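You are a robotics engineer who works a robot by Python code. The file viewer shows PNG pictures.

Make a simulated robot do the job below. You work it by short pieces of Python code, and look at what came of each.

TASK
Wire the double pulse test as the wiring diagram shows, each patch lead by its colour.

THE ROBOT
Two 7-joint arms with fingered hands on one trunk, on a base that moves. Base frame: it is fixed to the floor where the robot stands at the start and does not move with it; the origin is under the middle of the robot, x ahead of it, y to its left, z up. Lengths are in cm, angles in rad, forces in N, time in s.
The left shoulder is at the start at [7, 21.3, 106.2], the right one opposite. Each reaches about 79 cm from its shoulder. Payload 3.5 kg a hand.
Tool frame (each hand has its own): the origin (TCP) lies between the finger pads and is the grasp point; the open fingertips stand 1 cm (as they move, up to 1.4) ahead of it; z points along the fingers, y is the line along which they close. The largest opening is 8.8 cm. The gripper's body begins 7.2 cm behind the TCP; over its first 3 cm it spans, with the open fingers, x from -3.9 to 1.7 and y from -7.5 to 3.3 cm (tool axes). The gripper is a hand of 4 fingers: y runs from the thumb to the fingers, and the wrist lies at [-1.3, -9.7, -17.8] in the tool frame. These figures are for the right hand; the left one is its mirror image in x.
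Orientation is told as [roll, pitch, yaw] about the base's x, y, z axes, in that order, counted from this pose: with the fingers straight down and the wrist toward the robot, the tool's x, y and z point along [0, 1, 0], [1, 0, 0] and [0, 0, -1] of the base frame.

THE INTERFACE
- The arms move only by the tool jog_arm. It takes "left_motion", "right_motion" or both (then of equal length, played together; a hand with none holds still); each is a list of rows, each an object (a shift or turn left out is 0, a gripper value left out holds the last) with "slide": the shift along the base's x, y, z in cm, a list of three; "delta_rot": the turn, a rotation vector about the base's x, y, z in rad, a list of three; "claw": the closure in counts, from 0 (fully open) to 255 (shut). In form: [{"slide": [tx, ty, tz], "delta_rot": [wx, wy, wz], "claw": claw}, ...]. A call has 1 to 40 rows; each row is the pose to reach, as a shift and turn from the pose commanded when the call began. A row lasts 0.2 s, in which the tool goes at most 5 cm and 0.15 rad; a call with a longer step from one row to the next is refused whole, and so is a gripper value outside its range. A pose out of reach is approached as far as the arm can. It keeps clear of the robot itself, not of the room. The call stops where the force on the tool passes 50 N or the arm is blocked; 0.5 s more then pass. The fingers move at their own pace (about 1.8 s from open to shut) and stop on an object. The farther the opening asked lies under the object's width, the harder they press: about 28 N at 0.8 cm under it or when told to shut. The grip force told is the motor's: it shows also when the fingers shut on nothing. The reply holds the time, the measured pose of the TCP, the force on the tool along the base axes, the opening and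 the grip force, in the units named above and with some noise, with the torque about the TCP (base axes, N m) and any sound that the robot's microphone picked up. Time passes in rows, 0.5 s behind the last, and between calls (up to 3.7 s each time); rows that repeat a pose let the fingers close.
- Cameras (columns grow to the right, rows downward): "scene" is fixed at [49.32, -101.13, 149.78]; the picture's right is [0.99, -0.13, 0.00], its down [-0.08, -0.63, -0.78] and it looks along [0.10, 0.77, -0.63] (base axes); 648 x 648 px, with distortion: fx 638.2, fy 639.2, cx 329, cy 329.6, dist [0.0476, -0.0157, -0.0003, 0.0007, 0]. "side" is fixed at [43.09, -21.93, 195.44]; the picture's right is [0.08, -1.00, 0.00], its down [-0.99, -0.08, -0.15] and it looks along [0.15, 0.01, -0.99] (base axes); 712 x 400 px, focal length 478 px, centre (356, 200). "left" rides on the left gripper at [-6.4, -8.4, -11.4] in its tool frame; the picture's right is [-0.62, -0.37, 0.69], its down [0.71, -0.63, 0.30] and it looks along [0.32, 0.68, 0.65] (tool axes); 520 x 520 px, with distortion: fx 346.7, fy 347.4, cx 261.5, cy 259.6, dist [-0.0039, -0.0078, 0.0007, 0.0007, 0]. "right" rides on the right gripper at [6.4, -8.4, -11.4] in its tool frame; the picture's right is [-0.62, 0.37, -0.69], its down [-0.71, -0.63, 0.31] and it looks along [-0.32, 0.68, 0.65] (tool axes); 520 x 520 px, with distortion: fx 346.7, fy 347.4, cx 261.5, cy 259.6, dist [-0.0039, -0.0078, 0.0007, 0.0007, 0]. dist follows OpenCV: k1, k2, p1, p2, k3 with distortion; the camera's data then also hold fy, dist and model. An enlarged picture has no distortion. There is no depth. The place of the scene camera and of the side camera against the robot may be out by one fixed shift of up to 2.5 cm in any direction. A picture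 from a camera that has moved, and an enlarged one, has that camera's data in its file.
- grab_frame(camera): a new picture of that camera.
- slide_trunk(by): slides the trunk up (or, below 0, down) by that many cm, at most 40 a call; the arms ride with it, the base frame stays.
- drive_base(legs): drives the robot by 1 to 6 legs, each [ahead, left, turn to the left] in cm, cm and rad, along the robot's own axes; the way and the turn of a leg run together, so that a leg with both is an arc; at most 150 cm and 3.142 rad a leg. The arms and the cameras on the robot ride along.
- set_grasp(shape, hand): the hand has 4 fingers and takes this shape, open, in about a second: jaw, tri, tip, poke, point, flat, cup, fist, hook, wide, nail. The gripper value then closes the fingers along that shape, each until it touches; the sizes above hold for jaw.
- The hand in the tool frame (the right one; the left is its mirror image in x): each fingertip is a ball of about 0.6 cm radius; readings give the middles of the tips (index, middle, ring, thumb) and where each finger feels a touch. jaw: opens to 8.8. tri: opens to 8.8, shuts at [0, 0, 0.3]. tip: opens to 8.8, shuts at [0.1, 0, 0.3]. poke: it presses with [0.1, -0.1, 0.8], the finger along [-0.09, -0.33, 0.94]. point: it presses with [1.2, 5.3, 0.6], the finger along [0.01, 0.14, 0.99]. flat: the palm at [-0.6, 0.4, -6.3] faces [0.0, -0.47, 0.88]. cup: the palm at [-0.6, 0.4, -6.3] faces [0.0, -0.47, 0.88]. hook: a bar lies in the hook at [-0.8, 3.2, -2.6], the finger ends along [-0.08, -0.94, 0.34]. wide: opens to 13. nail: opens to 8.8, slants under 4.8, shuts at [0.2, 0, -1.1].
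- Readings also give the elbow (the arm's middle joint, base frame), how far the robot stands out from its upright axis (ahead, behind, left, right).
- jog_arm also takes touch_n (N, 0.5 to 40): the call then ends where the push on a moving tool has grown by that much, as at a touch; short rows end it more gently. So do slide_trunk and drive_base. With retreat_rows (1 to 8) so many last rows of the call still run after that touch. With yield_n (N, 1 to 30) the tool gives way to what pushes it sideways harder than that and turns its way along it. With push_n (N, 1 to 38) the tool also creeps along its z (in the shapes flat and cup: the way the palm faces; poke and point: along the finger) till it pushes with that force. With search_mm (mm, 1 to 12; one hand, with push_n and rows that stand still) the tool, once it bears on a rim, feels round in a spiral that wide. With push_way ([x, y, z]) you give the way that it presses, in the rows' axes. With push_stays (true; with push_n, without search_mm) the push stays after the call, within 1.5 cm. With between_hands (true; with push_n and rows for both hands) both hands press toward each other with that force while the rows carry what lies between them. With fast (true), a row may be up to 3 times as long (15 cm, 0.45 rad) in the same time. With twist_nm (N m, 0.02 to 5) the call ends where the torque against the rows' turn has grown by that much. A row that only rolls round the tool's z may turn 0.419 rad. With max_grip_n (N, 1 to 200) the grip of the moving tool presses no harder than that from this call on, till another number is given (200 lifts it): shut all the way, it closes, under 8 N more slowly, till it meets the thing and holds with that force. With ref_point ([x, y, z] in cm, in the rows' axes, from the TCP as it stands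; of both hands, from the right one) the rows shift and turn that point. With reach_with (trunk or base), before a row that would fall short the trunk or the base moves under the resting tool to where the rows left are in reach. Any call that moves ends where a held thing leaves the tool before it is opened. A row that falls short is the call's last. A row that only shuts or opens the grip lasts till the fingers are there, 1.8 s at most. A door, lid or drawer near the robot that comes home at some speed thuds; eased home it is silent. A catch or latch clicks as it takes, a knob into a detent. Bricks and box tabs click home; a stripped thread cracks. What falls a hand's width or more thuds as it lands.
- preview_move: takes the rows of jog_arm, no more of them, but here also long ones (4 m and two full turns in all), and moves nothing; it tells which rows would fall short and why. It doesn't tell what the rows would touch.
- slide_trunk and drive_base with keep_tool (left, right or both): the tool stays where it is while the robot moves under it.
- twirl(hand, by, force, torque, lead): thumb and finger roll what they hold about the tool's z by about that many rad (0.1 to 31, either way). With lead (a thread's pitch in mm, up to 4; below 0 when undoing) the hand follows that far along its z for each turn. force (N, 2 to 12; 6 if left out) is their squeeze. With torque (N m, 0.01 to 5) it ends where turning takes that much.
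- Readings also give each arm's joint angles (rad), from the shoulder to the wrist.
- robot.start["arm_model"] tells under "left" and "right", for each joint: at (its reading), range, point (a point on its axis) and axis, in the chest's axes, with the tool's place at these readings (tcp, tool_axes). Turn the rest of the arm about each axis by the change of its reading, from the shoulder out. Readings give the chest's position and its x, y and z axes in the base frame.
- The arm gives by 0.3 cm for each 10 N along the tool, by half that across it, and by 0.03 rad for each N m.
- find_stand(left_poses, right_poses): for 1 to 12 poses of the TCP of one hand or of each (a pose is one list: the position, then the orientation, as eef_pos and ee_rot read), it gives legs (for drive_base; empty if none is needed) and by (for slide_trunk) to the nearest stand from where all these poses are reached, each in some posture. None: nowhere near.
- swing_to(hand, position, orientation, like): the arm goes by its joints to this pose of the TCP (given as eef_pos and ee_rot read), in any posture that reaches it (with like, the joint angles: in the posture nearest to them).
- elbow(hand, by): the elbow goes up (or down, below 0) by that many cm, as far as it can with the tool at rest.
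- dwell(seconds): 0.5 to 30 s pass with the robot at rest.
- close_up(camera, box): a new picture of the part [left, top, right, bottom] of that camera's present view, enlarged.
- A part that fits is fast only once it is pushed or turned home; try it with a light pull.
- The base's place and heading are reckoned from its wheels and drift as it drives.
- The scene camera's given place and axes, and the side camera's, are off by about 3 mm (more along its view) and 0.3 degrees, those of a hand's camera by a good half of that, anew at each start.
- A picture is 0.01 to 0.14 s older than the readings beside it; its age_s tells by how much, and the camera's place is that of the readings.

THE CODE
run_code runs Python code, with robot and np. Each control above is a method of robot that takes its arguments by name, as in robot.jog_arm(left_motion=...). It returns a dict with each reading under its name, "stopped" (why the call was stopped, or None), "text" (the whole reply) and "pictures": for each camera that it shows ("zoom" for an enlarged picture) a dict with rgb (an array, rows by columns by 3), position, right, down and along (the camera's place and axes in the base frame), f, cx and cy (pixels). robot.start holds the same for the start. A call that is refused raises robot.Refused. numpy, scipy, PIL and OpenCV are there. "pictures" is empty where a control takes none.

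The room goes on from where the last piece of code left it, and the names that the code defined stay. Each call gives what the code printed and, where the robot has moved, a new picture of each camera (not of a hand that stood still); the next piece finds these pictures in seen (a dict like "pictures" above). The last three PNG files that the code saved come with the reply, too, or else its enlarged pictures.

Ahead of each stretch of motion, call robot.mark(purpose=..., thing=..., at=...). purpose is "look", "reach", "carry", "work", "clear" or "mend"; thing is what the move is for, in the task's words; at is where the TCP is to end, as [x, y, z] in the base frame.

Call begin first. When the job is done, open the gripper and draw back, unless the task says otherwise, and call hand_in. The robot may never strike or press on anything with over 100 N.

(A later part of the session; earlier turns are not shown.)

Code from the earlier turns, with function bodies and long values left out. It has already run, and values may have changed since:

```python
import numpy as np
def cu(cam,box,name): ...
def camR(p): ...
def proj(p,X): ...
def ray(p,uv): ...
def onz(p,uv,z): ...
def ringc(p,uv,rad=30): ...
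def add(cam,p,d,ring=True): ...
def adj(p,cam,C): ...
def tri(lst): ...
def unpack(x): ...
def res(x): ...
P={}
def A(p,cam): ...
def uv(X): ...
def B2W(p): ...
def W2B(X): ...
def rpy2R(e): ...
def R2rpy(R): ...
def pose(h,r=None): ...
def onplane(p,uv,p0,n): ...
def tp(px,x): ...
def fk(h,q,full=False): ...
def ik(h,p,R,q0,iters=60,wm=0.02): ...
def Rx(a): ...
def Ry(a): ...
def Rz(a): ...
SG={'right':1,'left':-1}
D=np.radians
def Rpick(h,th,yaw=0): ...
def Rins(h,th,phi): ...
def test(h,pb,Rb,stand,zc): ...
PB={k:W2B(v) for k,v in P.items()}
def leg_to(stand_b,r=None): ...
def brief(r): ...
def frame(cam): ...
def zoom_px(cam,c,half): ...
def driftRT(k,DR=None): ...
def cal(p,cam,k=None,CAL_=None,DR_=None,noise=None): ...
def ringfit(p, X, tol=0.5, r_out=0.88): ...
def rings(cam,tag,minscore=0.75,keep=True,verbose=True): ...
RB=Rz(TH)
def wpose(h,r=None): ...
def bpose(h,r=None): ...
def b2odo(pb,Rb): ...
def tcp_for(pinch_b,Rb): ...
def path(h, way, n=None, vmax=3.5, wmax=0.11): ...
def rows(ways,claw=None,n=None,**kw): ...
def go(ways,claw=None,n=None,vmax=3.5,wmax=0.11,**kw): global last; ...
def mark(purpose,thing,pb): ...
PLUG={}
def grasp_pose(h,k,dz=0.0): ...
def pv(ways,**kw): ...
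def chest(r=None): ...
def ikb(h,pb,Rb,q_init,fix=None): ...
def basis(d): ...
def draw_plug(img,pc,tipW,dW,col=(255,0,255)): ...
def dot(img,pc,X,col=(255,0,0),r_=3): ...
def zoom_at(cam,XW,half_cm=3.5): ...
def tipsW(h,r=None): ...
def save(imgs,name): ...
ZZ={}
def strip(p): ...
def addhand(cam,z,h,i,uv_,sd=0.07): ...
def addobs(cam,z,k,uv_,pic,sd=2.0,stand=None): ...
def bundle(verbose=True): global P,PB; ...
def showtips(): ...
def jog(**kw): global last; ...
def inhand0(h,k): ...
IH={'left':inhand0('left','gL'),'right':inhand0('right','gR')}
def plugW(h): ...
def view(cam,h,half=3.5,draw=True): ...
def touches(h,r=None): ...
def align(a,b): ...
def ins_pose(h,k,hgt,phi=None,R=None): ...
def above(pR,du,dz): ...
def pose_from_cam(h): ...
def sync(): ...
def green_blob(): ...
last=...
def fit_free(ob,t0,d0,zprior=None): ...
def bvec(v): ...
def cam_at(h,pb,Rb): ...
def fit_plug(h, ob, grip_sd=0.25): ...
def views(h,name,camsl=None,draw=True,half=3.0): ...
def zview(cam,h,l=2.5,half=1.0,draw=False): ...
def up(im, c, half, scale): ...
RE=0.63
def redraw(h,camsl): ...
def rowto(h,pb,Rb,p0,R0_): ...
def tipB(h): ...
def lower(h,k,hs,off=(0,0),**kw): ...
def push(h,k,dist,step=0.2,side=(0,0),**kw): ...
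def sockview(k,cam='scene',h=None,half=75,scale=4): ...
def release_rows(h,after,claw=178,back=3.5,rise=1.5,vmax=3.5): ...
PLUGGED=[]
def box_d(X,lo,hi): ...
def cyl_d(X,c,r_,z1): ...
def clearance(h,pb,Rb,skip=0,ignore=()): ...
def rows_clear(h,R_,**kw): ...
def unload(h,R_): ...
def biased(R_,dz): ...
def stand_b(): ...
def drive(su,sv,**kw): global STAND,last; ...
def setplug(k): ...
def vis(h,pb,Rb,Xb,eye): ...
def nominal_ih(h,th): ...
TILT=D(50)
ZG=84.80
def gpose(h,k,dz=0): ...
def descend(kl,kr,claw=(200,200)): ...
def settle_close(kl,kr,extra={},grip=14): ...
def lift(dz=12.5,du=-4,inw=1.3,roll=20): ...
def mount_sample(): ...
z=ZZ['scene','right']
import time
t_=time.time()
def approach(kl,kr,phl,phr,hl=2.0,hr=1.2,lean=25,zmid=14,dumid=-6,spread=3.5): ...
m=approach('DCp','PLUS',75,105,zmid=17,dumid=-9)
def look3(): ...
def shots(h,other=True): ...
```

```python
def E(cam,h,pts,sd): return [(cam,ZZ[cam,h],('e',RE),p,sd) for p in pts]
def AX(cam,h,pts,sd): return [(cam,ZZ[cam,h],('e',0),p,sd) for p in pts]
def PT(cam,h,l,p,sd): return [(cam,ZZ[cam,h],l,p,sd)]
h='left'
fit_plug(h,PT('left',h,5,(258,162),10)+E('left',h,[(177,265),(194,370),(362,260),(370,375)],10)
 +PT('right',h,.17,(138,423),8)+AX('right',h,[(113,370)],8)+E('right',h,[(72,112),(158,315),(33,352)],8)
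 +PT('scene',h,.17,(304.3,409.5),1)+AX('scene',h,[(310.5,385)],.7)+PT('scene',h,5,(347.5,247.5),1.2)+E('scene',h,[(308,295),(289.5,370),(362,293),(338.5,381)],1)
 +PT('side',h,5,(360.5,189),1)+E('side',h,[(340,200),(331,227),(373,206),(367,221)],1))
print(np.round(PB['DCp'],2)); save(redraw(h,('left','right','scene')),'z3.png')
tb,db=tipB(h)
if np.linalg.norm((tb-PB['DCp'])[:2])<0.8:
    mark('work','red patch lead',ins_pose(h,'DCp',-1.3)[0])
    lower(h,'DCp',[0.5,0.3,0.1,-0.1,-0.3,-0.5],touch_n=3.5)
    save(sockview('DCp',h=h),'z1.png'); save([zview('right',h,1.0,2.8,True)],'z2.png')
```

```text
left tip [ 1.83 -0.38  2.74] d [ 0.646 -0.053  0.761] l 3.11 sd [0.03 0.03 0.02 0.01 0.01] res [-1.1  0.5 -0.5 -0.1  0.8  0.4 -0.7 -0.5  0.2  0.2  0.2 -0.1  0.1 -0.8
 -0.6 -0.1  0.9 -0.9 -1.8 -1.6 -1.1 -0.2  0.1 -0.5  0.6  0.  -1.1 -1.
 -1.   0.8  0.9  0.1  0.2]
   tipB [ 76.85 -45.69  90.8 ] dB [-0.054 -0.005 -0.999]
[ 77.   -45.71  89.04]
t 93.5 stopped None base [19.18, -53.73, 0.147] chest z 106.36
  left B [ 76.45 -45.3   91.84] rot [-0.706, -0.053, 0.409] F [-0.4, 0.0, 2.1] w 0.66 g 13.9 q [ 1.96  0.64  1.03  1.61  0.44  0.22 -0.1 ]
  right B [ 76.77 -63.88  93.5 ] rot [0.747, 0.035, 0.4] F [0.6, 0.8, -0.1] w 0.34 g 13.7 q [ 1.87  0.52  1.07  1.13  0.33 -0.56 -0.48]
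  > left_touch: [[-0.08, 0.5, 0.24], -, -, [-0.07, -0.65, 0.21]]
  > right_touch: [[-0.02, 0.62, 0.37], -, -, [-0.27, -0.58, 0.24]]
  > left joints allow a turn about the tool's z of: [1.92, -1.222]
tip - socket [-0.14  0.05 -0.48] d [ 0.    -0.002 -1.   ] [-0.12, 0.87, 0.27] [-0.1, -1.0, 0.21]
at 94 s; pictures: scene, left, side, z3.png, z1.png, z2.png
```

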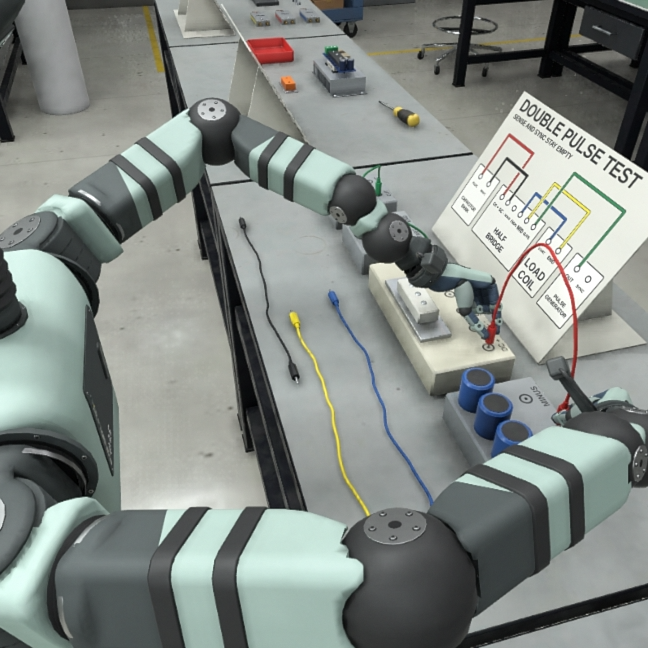

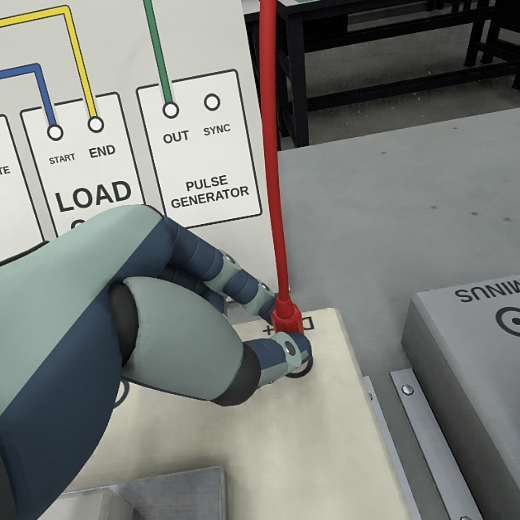

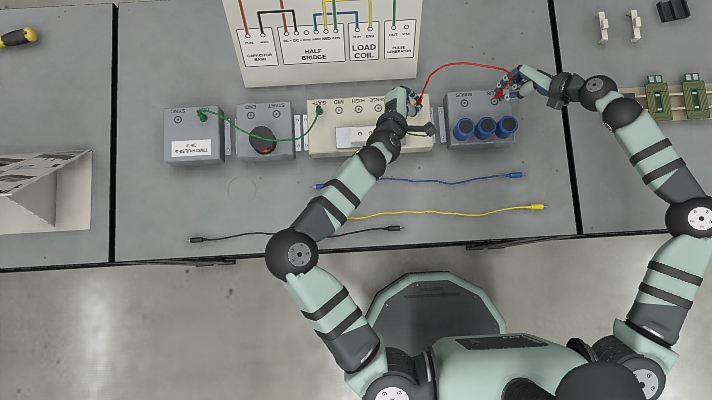

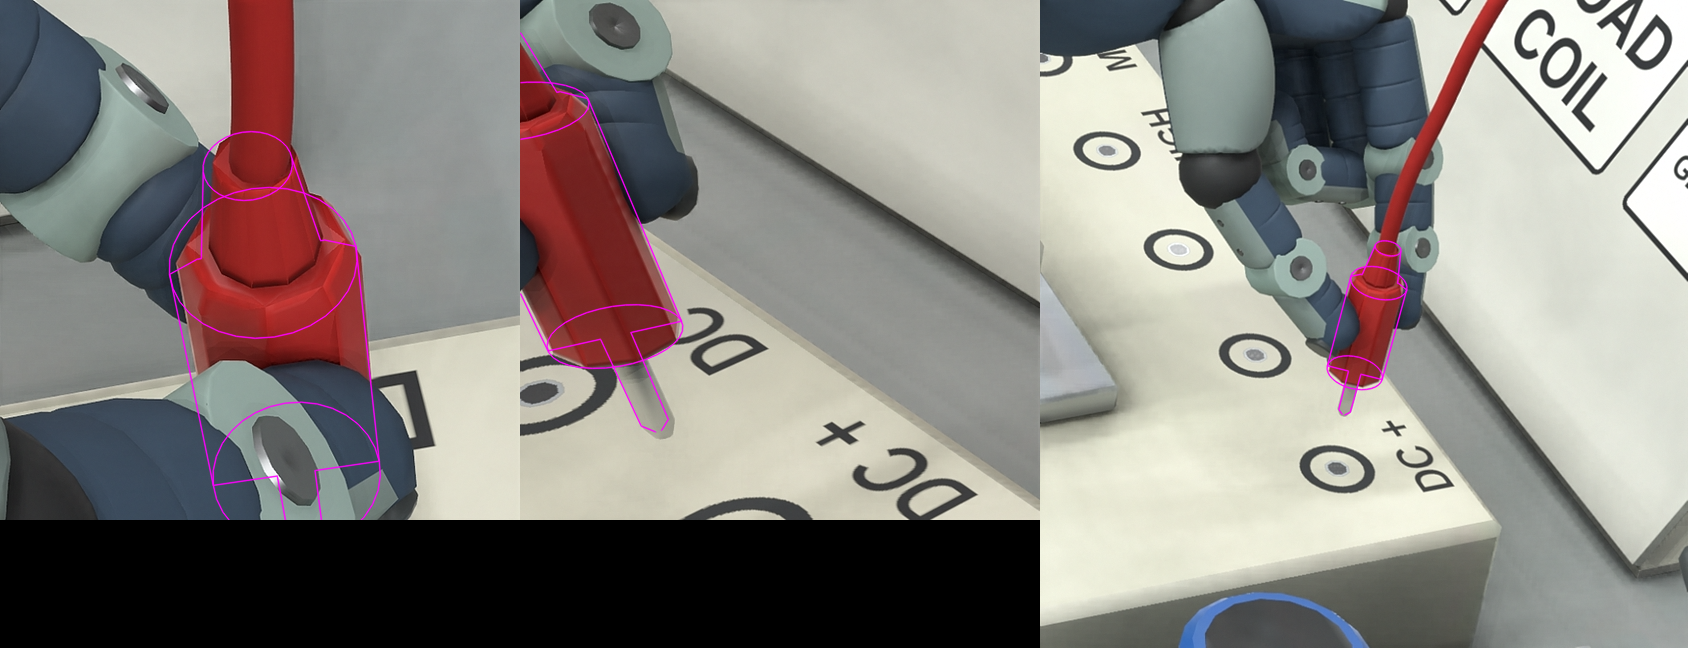

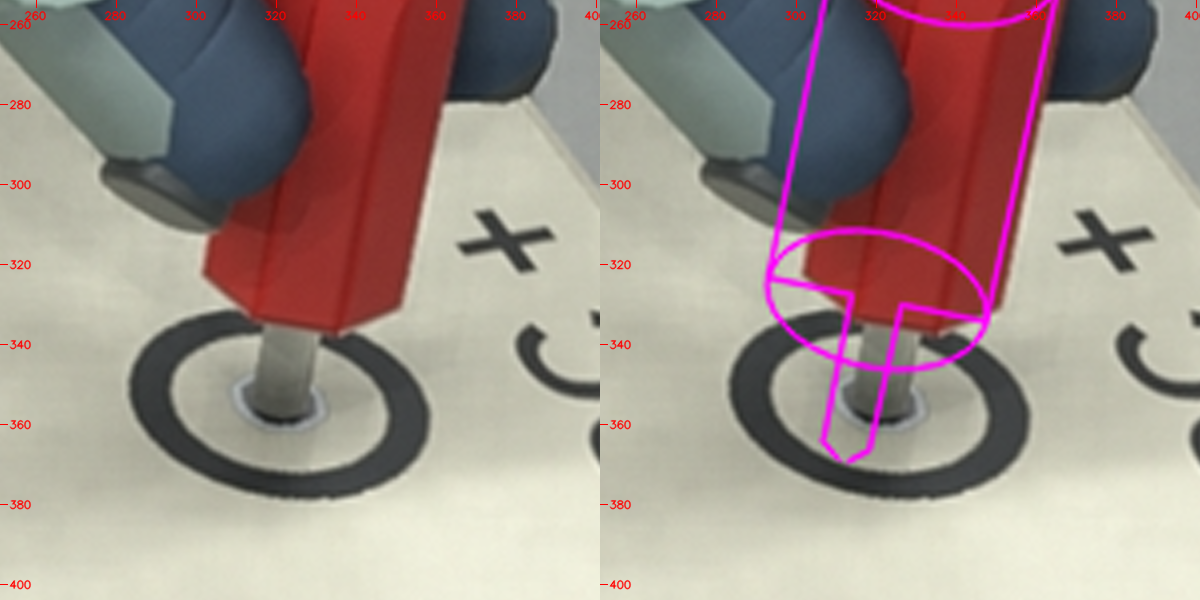

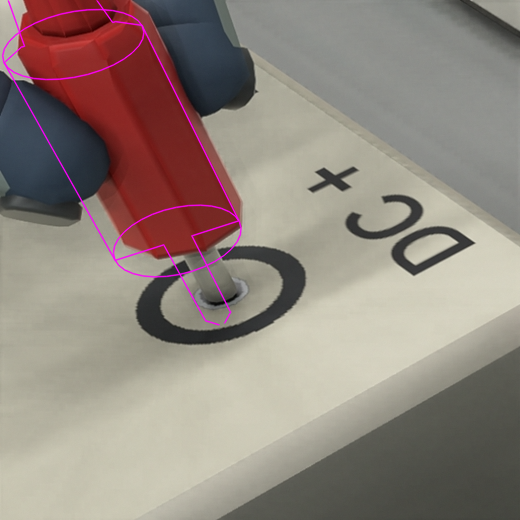

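```python
RAW={}
def sync(verbose=False):
    for h in SG:
        p,R=pose_from_cam(h)
        if verbose: print(h,'camera pose - reading',np.round(p-np.array(last[h+'_eef_pos']),2))
        last[h+'_eef_pos']=list(p); last[h+'_ee_rot']=list(R2rpy(R))
def jog(**kw):
    global last
    last=robot.jog_arm(**kw); brief(last); sync(); return last
def go(ways,claw=None,n=None,vmax=3.5,wmax=0.11,**kw): return jog(**rows(ways,claw,n,vmax=vmax,wmax=wmax),**kw)
SAG={'left':0.,'right':0.}
def push(h,k,dist,step=0.2,side=(0,0),**kw):
    z0=bpose(h)[0][2]; n=int(np.ceil(abs(dist)/step)); R_=[dict(slide=bvec([side[0]*min(1,i/2),side[1]*min(1,i/2),-dist*i/n])) for i in range(1,n+1)]
    jog(**{h+'_motion':R_},**kw); t,d=tipB(h)
    SAG[h]=SAG[h]+dist-(z0-bpose(h)[0][2]) if not last['stopped'] else 0.0
    print('tip - socket',np.round(t-PB[k],2),'d',np.round(d,3),last[h+'_fingertips'][0],last[h+'_fingertips'][3],'sag',round(SAG[h],2))
sync(True); print(np.round(tipB('left')[0]-PB['DCp'],2))
push('left','DCp',1.9,step=0.21,touch_n=14,max_grip_n=17)
save(sockview('DCp',h='left'),'z1.png'); save([zview('right','left',1.0,2.8,True)],'z2.png')
```

```text
right camera pose - reading [-0.04 -0.07 -0.13]
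left camera pose - reading [0.02 0.   0.12]
[-0.12  0.05 -0.36]
t 95.9 stopped None base [19.18, -53.73, 0.147] chest z 106.29
  left B [ 76.51 -45.29  90.6 ] rot [-0.712, -0.056, 0.412] F [-1.7, 2.0, 11.4] w 0.73 g 17.0 q [ 1.93  0.64  1.01  1.61  0.4   0.24 -0.12]
  right B [ 76.72 -63.85  93.51] rot [0.748, 0.034, 0.401] F [-0.2, -0.3, -0.3] w 0.37 g 13.5 q [ 1.87  0.52  1.07  1.13  0.33 -0.56 -0.48]
  > left_touch: [[-0.28, 0.47, 0.29], -, -, [-0.29, -0.71, 0.25]]
  > right_touch: [[0.03, 0.58, 0.34], -, -, [-0.12, -0.47, 0.27]]
  > left joints allow a turn about the tool's z of: [1.92, -1.396]
  > heard: snap
tip - socket [ 0.01  0.13 -1.74] d [ 0.009 -0.007 -1.   ] [-0.17, 0.8, 0.32] [-0.3, -1.04, 0.2] sag 0.52
at 96 s; pictures: scene, left, side, z1.png, z2.png
```

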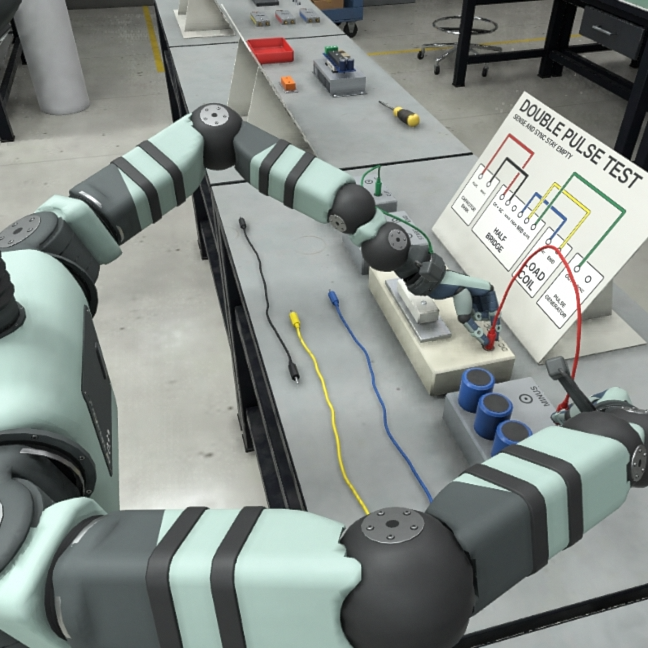

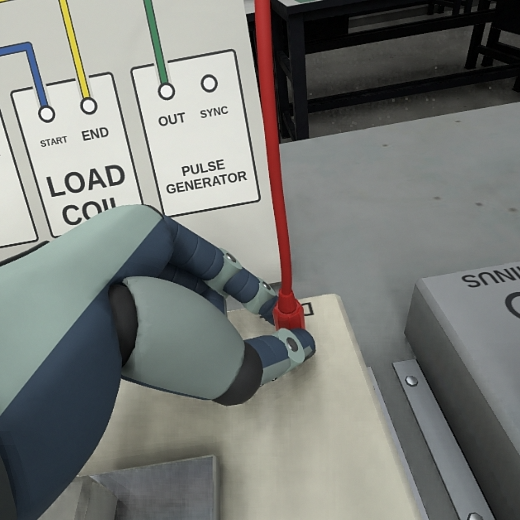

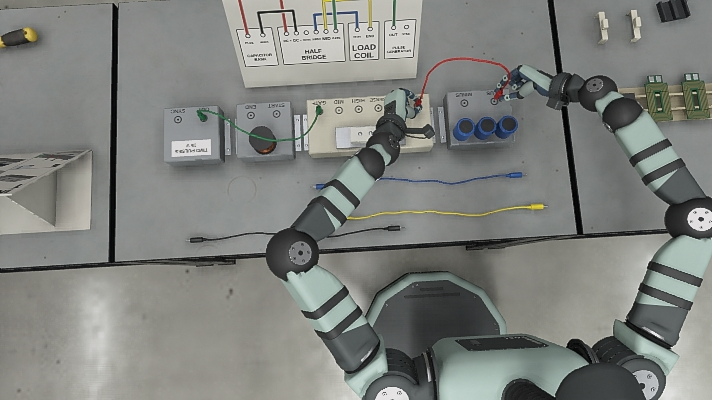

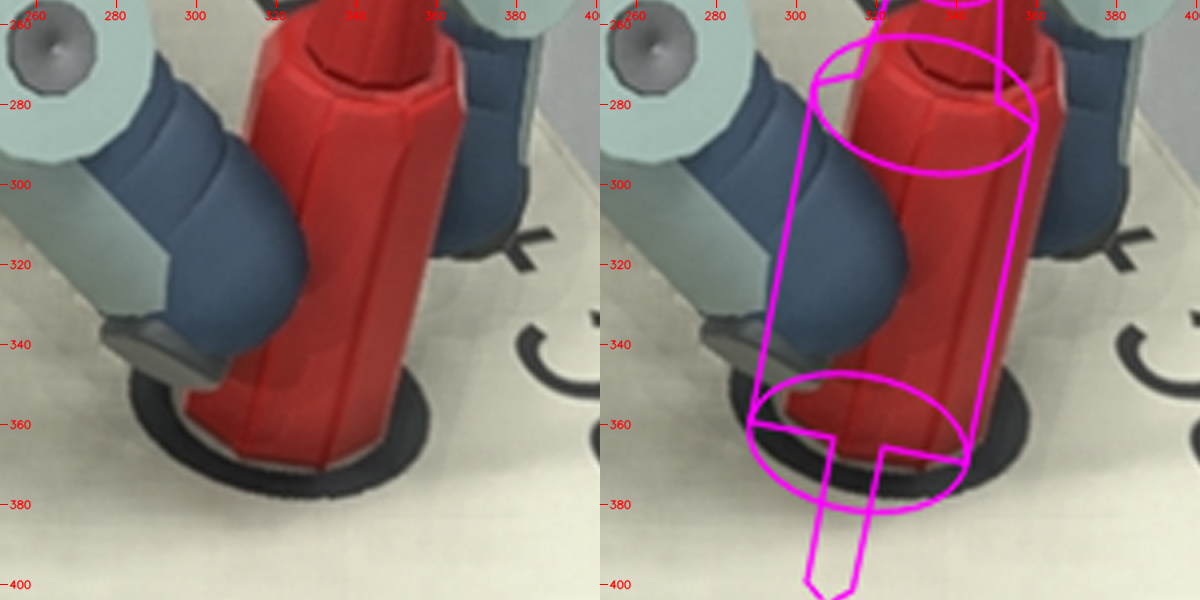

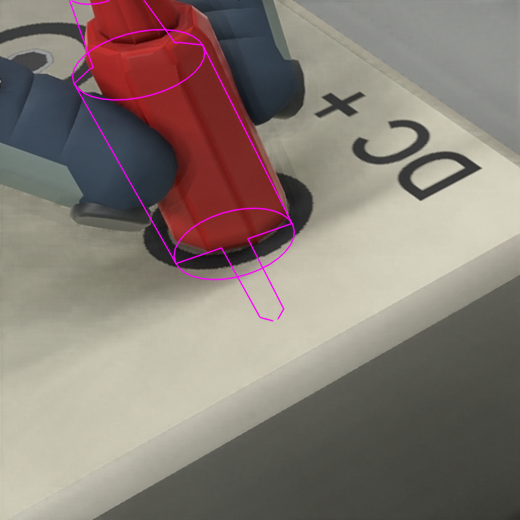

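```python
def release(h,after,thing,k,**kw):
    R_=release_rows(h,after,**kw); cl=rows_clear(h,R_); R_=biased(R_,max(SAG[h],0))
    txt=robot.preview_move(**{h+'_motion':R_})['text'].split('\n')[0]; print(len(R_),txt,min(cl[2:]))
    if min(c[0] for c in cl[2:])>0.3 and 'short' not in txt:
        mark('clear',thing,after[-1][0]); jog(**{h+'_motion':R_}); PLUGGED.append(k); SAG[h]=0.; return True
    print(cl); return False
ok=release('left',[(np.array([71,-40,97.5]),Rins('left',D(52),D(80))),(np.array([62,-39,98.]),Rins('left',D(55),D(88)))],'red patch lead','DCp')
if ok:
    rings('right','10'); rings('left','10'); bundle(); shots('right')
```

```text
11 every row is in reach (1.01, 'bridge', 1)
t 98.9 stopped None base [19.18, -53.73, 0.147] chest z 106.38
  left B [ 61.29 -39.14  97.88] rot [-0.605, 0.004, 0.18] F [-0.1, -0.3, -0.5] w 2.66 g 0.1 q [ 2.35  1.08  1.01  2.11  0.73 -0.   -0.23]
  right B [ 76.73 -63.86  93.45] rot [0.749, 0.035, 0.401] F [0.4, -0.6, 0.1] w 0.37 g 14.1 q [ 1.84  0.53  1.12  1.13  0.39 -0.55 -0.52]
  > right_touch: [[0.07, 0.56, 0.39], -, -, [-0.1, -0.54, 0.27]]
  > left joints allow a turn about the tool's z of: [4.014, -4.014]
right MINUS [-0.06  0.06] 0.90
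left DCm [-0.1  -0.01] 0.93; MINUS [-0.06 -0.  ] 0.91; PLUS [-0.04  0.01] 0.89
cost 37.3 n 131 drift [5.191e-01 1.184e-01 3.000e-04] z sock 89.04 z plug 84.59 hand res [-0.2 -1.4 -0.2 -0.4  0.6 -0.2  0.5 -1.   1.2 -0.3 -0.3  0.2 -0.1  1.
  0.2  0.7  0.5 -0.8  0.  -1.7]
  right [ 9.000e-02 -4.660e-02  4.392e-01 -1.200e-03 -2.900e-03 -3.000e-04]
  left [ 0.1532 -0.0533  0.1331 -0.0029 -0.0015  0.0025]
at 99 s; pictures: scene, left, side, z1.png, z2.png, z3.png
```

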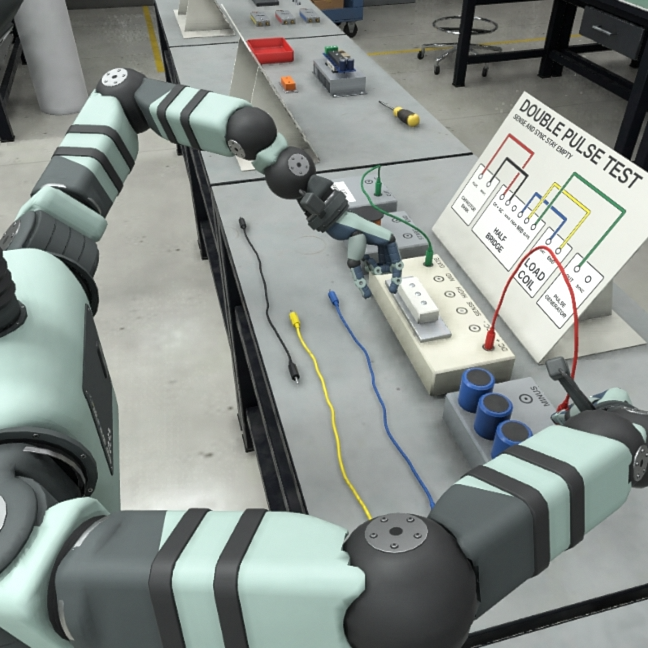

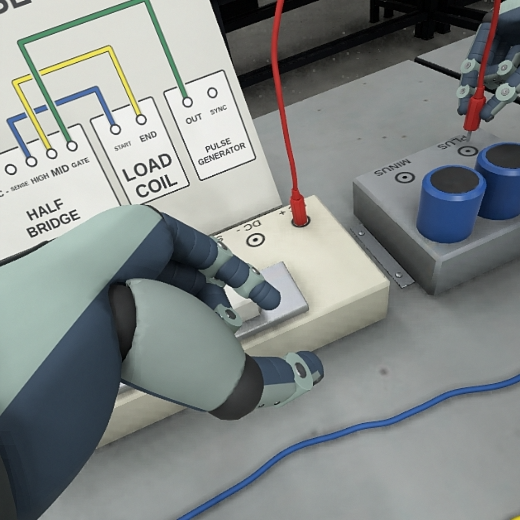

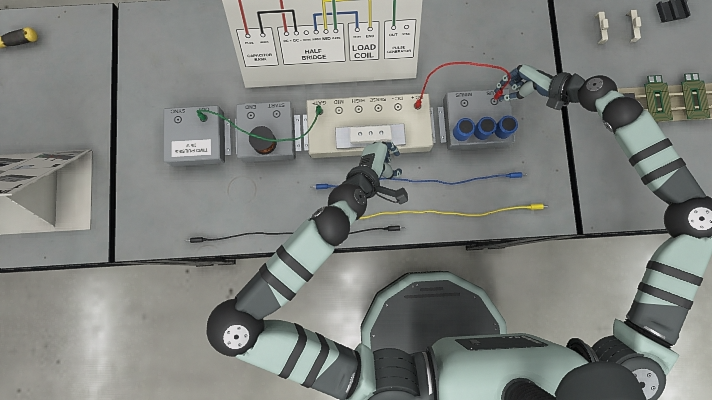

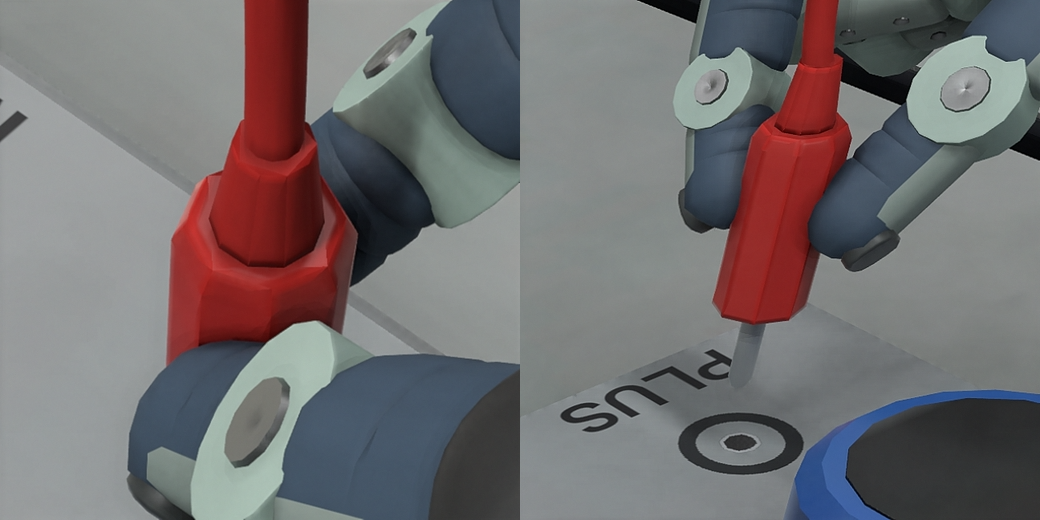

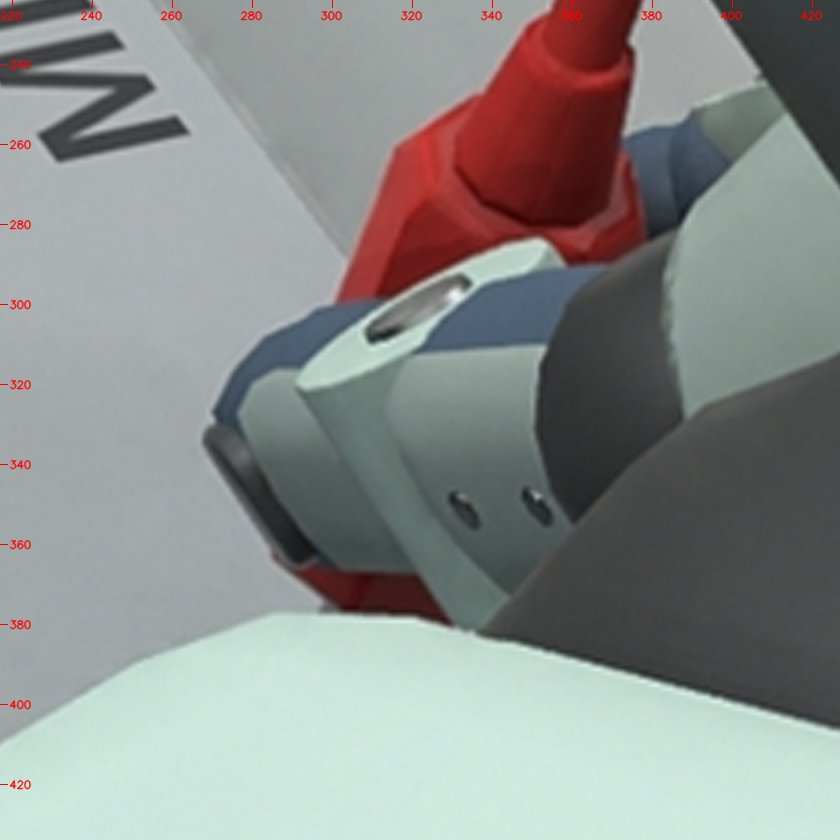

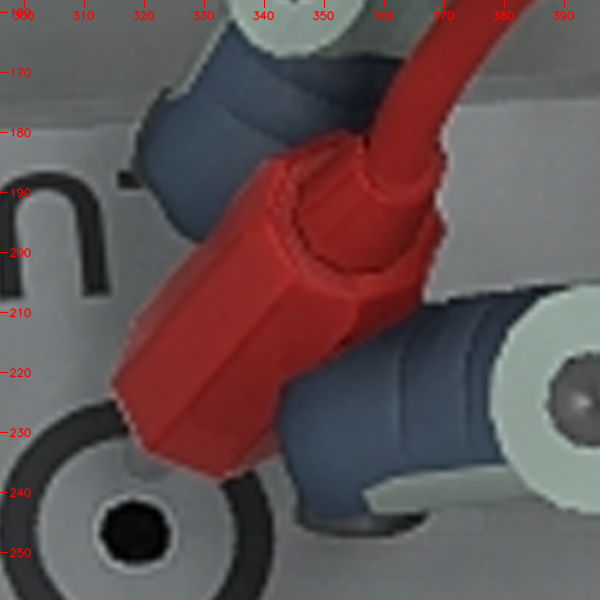

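```python
h='right'
fit_plug(h,PT('right',h,5,(275,144),10)+E('right',h,[(171,240),(167,362),(357,235),(343,330)],10)
 +PT('left',h,.17,(219,378),3)+AX('left',h,[(232,326)],3)+PT('left',h,5,(302,61),4)+E('left',h,[(231,140),(193,300),(331,135),(289,300)],4)
 +PT('scene',h,5,(362,235),1.5)+E('scene',h,[(316,262),(301,299)],1.5)
 +PT('side',h,5,(362.5,183),1)+PT('side',h,.17,(320.5,233.5),1)+E('side',h,[(340,185),(318,211)],1))
print(np.round(PB['PLUS'],2)); save(redraw(h,('right','left','side')),'z3.png')
def enter(h,k,thing):
    tb,db=tipB(h); print('clear at the end',clearance(h,*ins_pose(h,k,-1.7),skip=2))
    if np.linalg.norm((tb-PB[k])[:2])<1.0:
        mark('work',thing,ins_pose(h,k,-1.3)[0])
        lower(h,k,[0.5,0.3,0.1,-0.1,-0.3,-0.5],touch_n=3.5)
enter(h,'PLUS','red patch lead')
save(sockview('PLUS','side',h=h,half=50,scale=6),'z1.png'); save([zview('left',h,1.0,2.8),zview('left',h,1.0,2.8,True)],'z2.png')
```

```text
right tip [-1.83  0.12  2.65] d [-0.643  0.02   0.766] l 2.94 sd [0.04 0.03 0.02 0.01 0.01] res [ 0.7 -0.3  0.7  0.3 -0.5 -0.2  0.1 -1.6  0.2 -1.1 -0.2 -0.3 -0.2  0.4
  0.8 -0.1  0.8 -0.4 -0.5  0.2  0.8 -0.1  0.7 -0.2  0.2  0.7  0.4  0.6
  0.1 -0.1 -0.1]
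   tipB [ 77.02 -63.38  90.25] dB [-0.03   0.042 -0.999]
[ 77.01 -63.7   89.04]
clear at the end (1.58, 'capbox', 12)
t 100.5 stopped None base [19.18, -53.73, 0.147] chest z 106.39
  left B [ 61.29 -39.12  97.89] rot [-0.605, 0.004, 0.18] F [-0.4, 0.1, -0.2] w 2.66 g 0.1 q [ 2.35  1.08  1.01  2.11  0.73 -0.   -0.23]
  right B [ 76.68 -64.11  92.01] rot [0.705, 0.017, 0.399] F [0.1, 0.3, 2.3] w 0.39 g 14.3 q [ 1.84  0.54  1.1   1.16  0.37 -0.5  -0.55]
  > right_touch: [[0.09, 0.65, 0.38], -, -, [-0.1, -0.46, 0.21]]
  > right joints allow a turn about the tool's z of: [1.396, -0.873]
tip - socket [ 0.12  0.   -0.3 ] d [ 0.001  0.006 -1.   ] [0.19, 0.93, 0.36] [-0.12, -0.96, 0.23]
at 101 s; pictures: scene, right, side, z3.png, z1.png, z2.png
```

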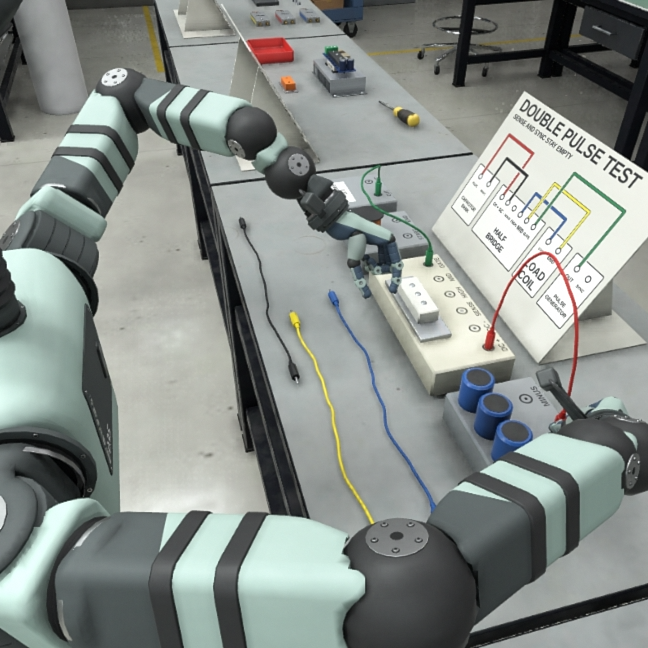

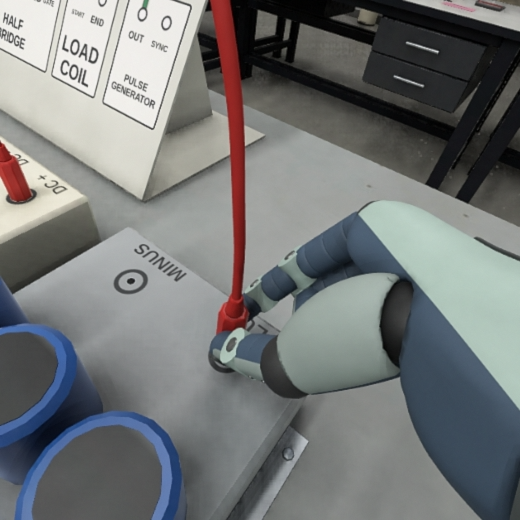

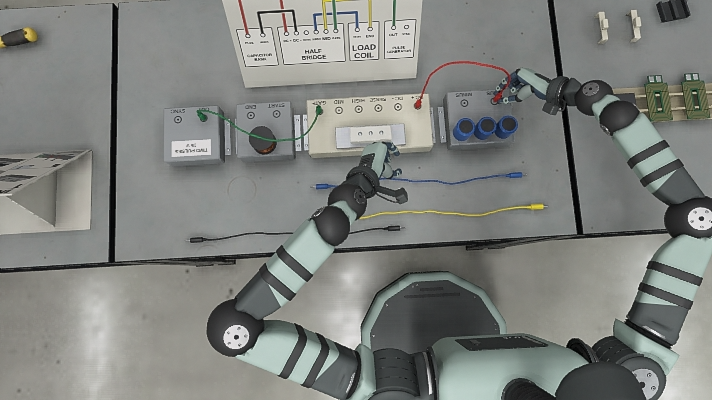

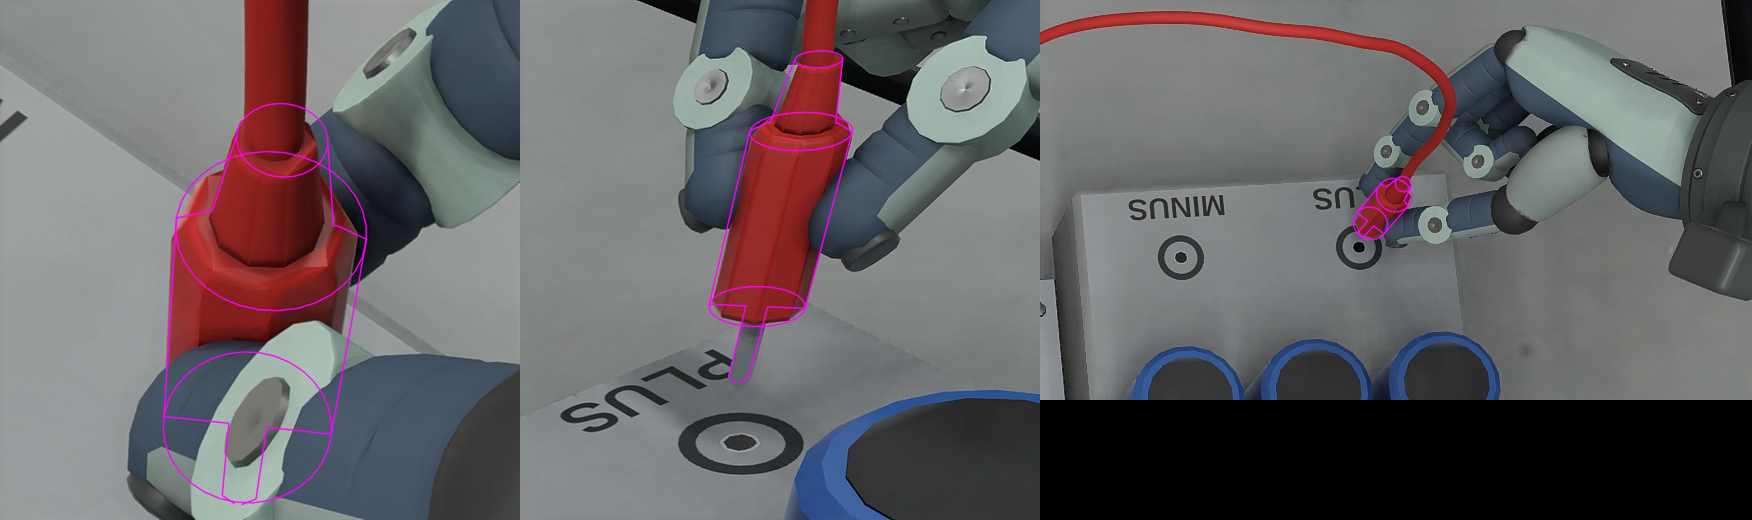

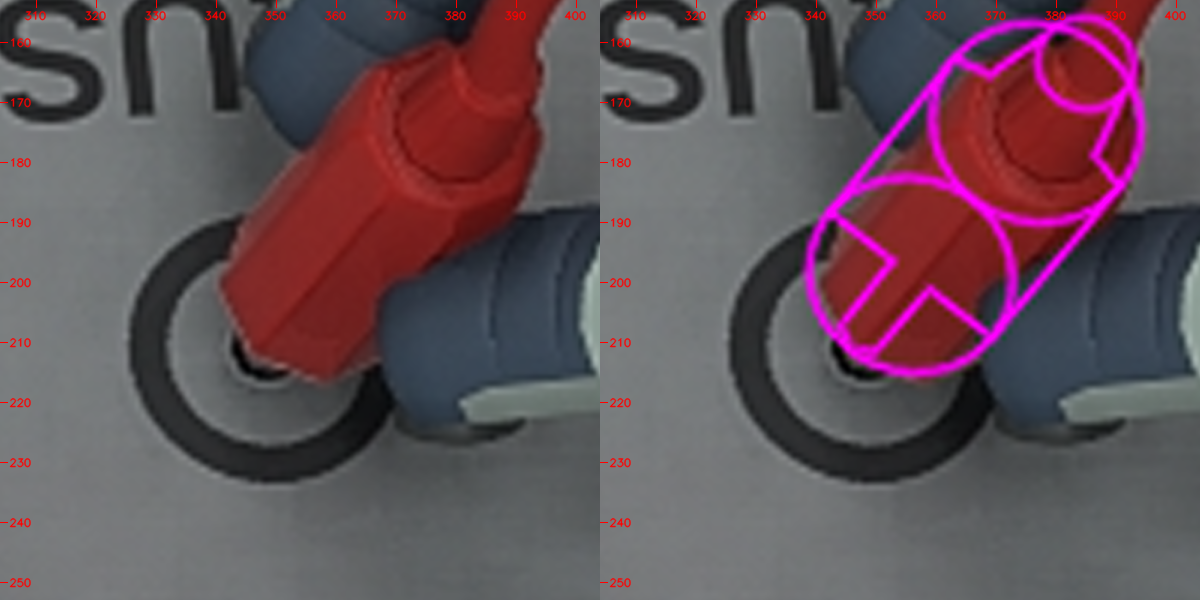

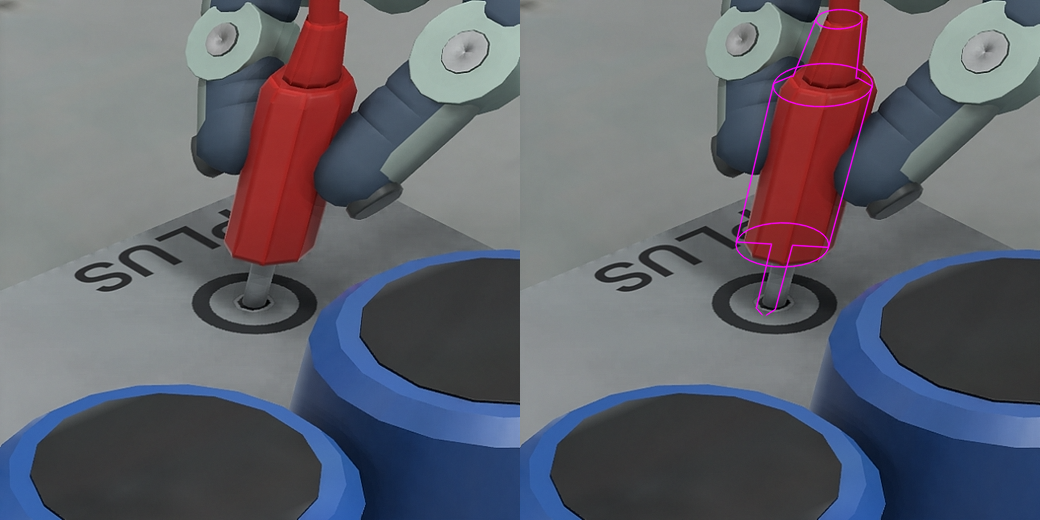

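```python
push('right','PLUS',1.9,step=0.21,side=(-0.03,0),touch_n=14,max_grip_n=17)
save([zview('left','right',2.0,2.8)],'z1.png')
```

```text
t 103.0 stopped None base [19.18, -53.73, 0.147] chest z 106.51
  left B [ 61.39 -39.07  97.81] rot [-0.605, 0.002, 0.18] F [0.8, 0.5, 0.4] w 2.66 g 0.1 q [ 2.34  1.08  1.01  2.11  0.73 -0.   -0.23]
  right B [ 76.61 -64.14  90.64] rot [0.708, 0.007, 0.399] F [1.1, -2.3, 12.1] w 0.35 g 17.3 q [ 1.8   0.54  1.1   1.15  0.34 -0.48 -0.56]
  > right_touch: [[0.22, 0.55, 0.45], -, -, [-0.04, -0.59, 0.31]]
  > right joints allow a turn about the tool's z of: [1.396, -0.873]
  > heard: snap
tip - socket [ 0.05 -0.07 -1.67] d [ 0.008  0.013 -1.   ] [0.16, 0.79, 0.36] [0.02, -1.02, 0.33] sag 0.52
at 103 s; pictures: scene, right, side, z1.png
```

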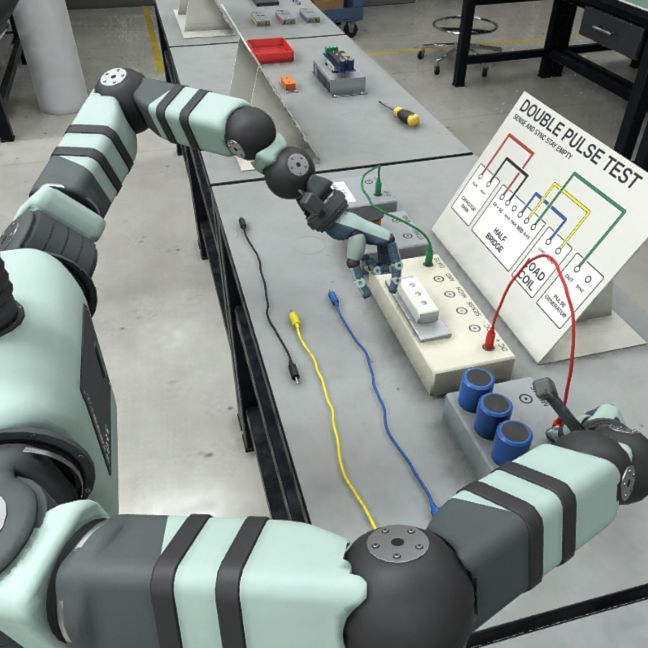

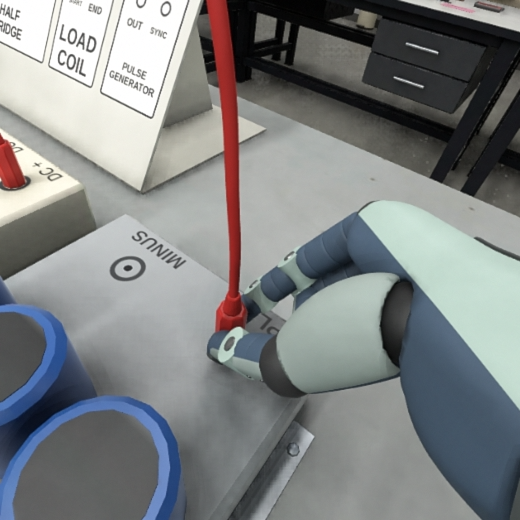

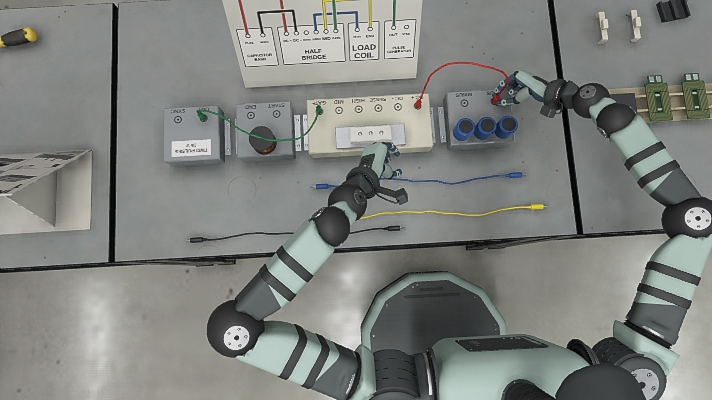

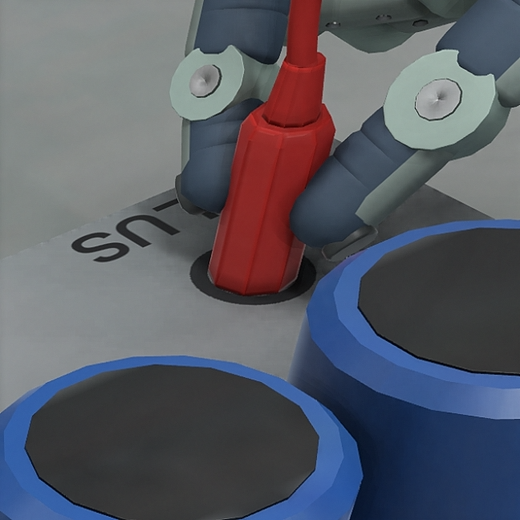

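```python
def prepick_ways(kl,kr,stand,z=91.0):
    (u,v),_=stand_b(); sh_=np.array([u-stand[0],v-stand[1],0]); out={}
    for h,k in (('left',kl),('right',kr)):
        p,R=gpose(h,k,z-ZG); out[h]=(p+sh_,R)
    return out
def release2(h,after,oway,thing,k,run=True,**kw):
    o='left' if h=='right' else 'right'
    R_=release_rows(h,after,**kw); n=max(len(R_),path(o,oway))
    R_=R_+[R_[-1]]*(n-len(R_)); cl=rows_clear(h,R_); R_=biased(R_,max(SAG[h],0)); O_=path(o,oway,n); co=rows_clear(o,O_)
    m={h+'_motion':R_,o+'_motion':O_}
    txt=[l for l in robot.preview_move(**m)['text'].split('\n') if 'fingertips' not in l]; print(n,txt,min(cl[2:]),min(co))
    if run and min(c[0] for c in cl[2:]+co)>0.3 and not any('short' in l for l in txt):
        mark('clear',thing,after[-1][0]); jog(**m); PLUGGED.append(k); SAG[h]=0.; return True
    return False
for k in ('yL','yR','kL','kR','bL','bR'):
    d=PLUG[k][1]; PLUG[k]=(PB[k].copy(),d); print(k,np.round(PB[k],2))
pw=prepick_ways('yL','yR',(3.5,-49.2))
ok=release2('right',[(np.array([72,-74,98.5]),Rins('right',D(65),D(95))),pw['right']],[pw['left']],'red patch lead','PLUS')
if ok:
    ZZ['yl']=zoom_px('side',(340,218),59); ZZ['yr']=zoom_px('side',(538,207),59)
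    mark('reach','yellow patch lead',gpose('right','yR')[0]); drive(3.5,-49.2); sync()
    for h,k in (('left','yL'),('right','yR')): ZZ[h]=zoom_at(h,RB@(PLUG[k][0]-2.5*PLUG[k][1]),2.6)
    save([ZZ['left']['rgb'],ZZ['right']['rgb']],'z1.png')
    save([up(ZZ[a]['rgb'],proj(cal(ZZ[a],'side'),RB@(PLUG[k][0]-2.5*PLUG[k][1])),80,4) for a,k in (('yl','yL'),('yr','yR'))],'z2.png')
    ZZ['c']=zoom_at('scene',P['yR']+[0,2,4],4); save([ZZ['c']['rgb']],'z3.png')
```

```text
yL [ 52.08 -23.55  84.59]
yR [ 52.15 -75.23  84.6 ]
kL [49.   10.38 84.59]
kR [ 49.05 -41.27  84.62]
bL [ 59.99 -19.39  84.59]
bR [ 60.04 -71.09  84.6 ]
24 ['every row is in reach'] (0.96, 'capbox', 0) (4.72, 'bridge', 2)
t 108.2 stopped None base [19.18, -53.73, 0.147] chest z 106.39
  left B [ 59.9  -33.38  90.9 ] rot [0.872, -0.002, 0.133] F [0.6, -0.1, -1.5] w 2.66 g 0.1 q [ 2.42 -0.18  0.57  2.06  1.22  0.08 -0.01]
  right B [ 60.15 -78.74  91.08] rot [-0.876, 0.008, 0.126] F [0.4, 0.9, 0.2] w 2.6 g 0.1 q [ 2.41 -0.15  0.56  2.05  1.23  0.09 -0.04]
  > left joints allow a turn about the tool's z of: [2.443, 0.0]
  > right joints allow a turn about the tool's z of: [0.0, -2.443]
leg [-8.402  6.702  0.   ]
t 110.0 stopped None base [9.69, -47.72, 0.142] chest z 106.56
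  left B [ 51.59 -26.67  90.92] rot [0.873, -0.003, 0.135] F [0.2, -0.1, -0.7] w 2.66 g 0.0 q [ 2.42 -0.18  0.57  2.06  1.22  0.08 -0.01]
  right B [ 51.7  -72.01  90.9 ] rot [-0.88, 0.008, 0.126] F [0.8, 0.5, -0.6] w 2.6 g 0.1 q [ 2.4  -0.15  0.56  2.04  1.23  0.09 -0.04]
stand (array([  3.39055778, -48.56781591]), np.float64(0.0007262690787560033))
at 110 s; pictures: scene, right, left, side, z1.png, z2.png, z3.png
```

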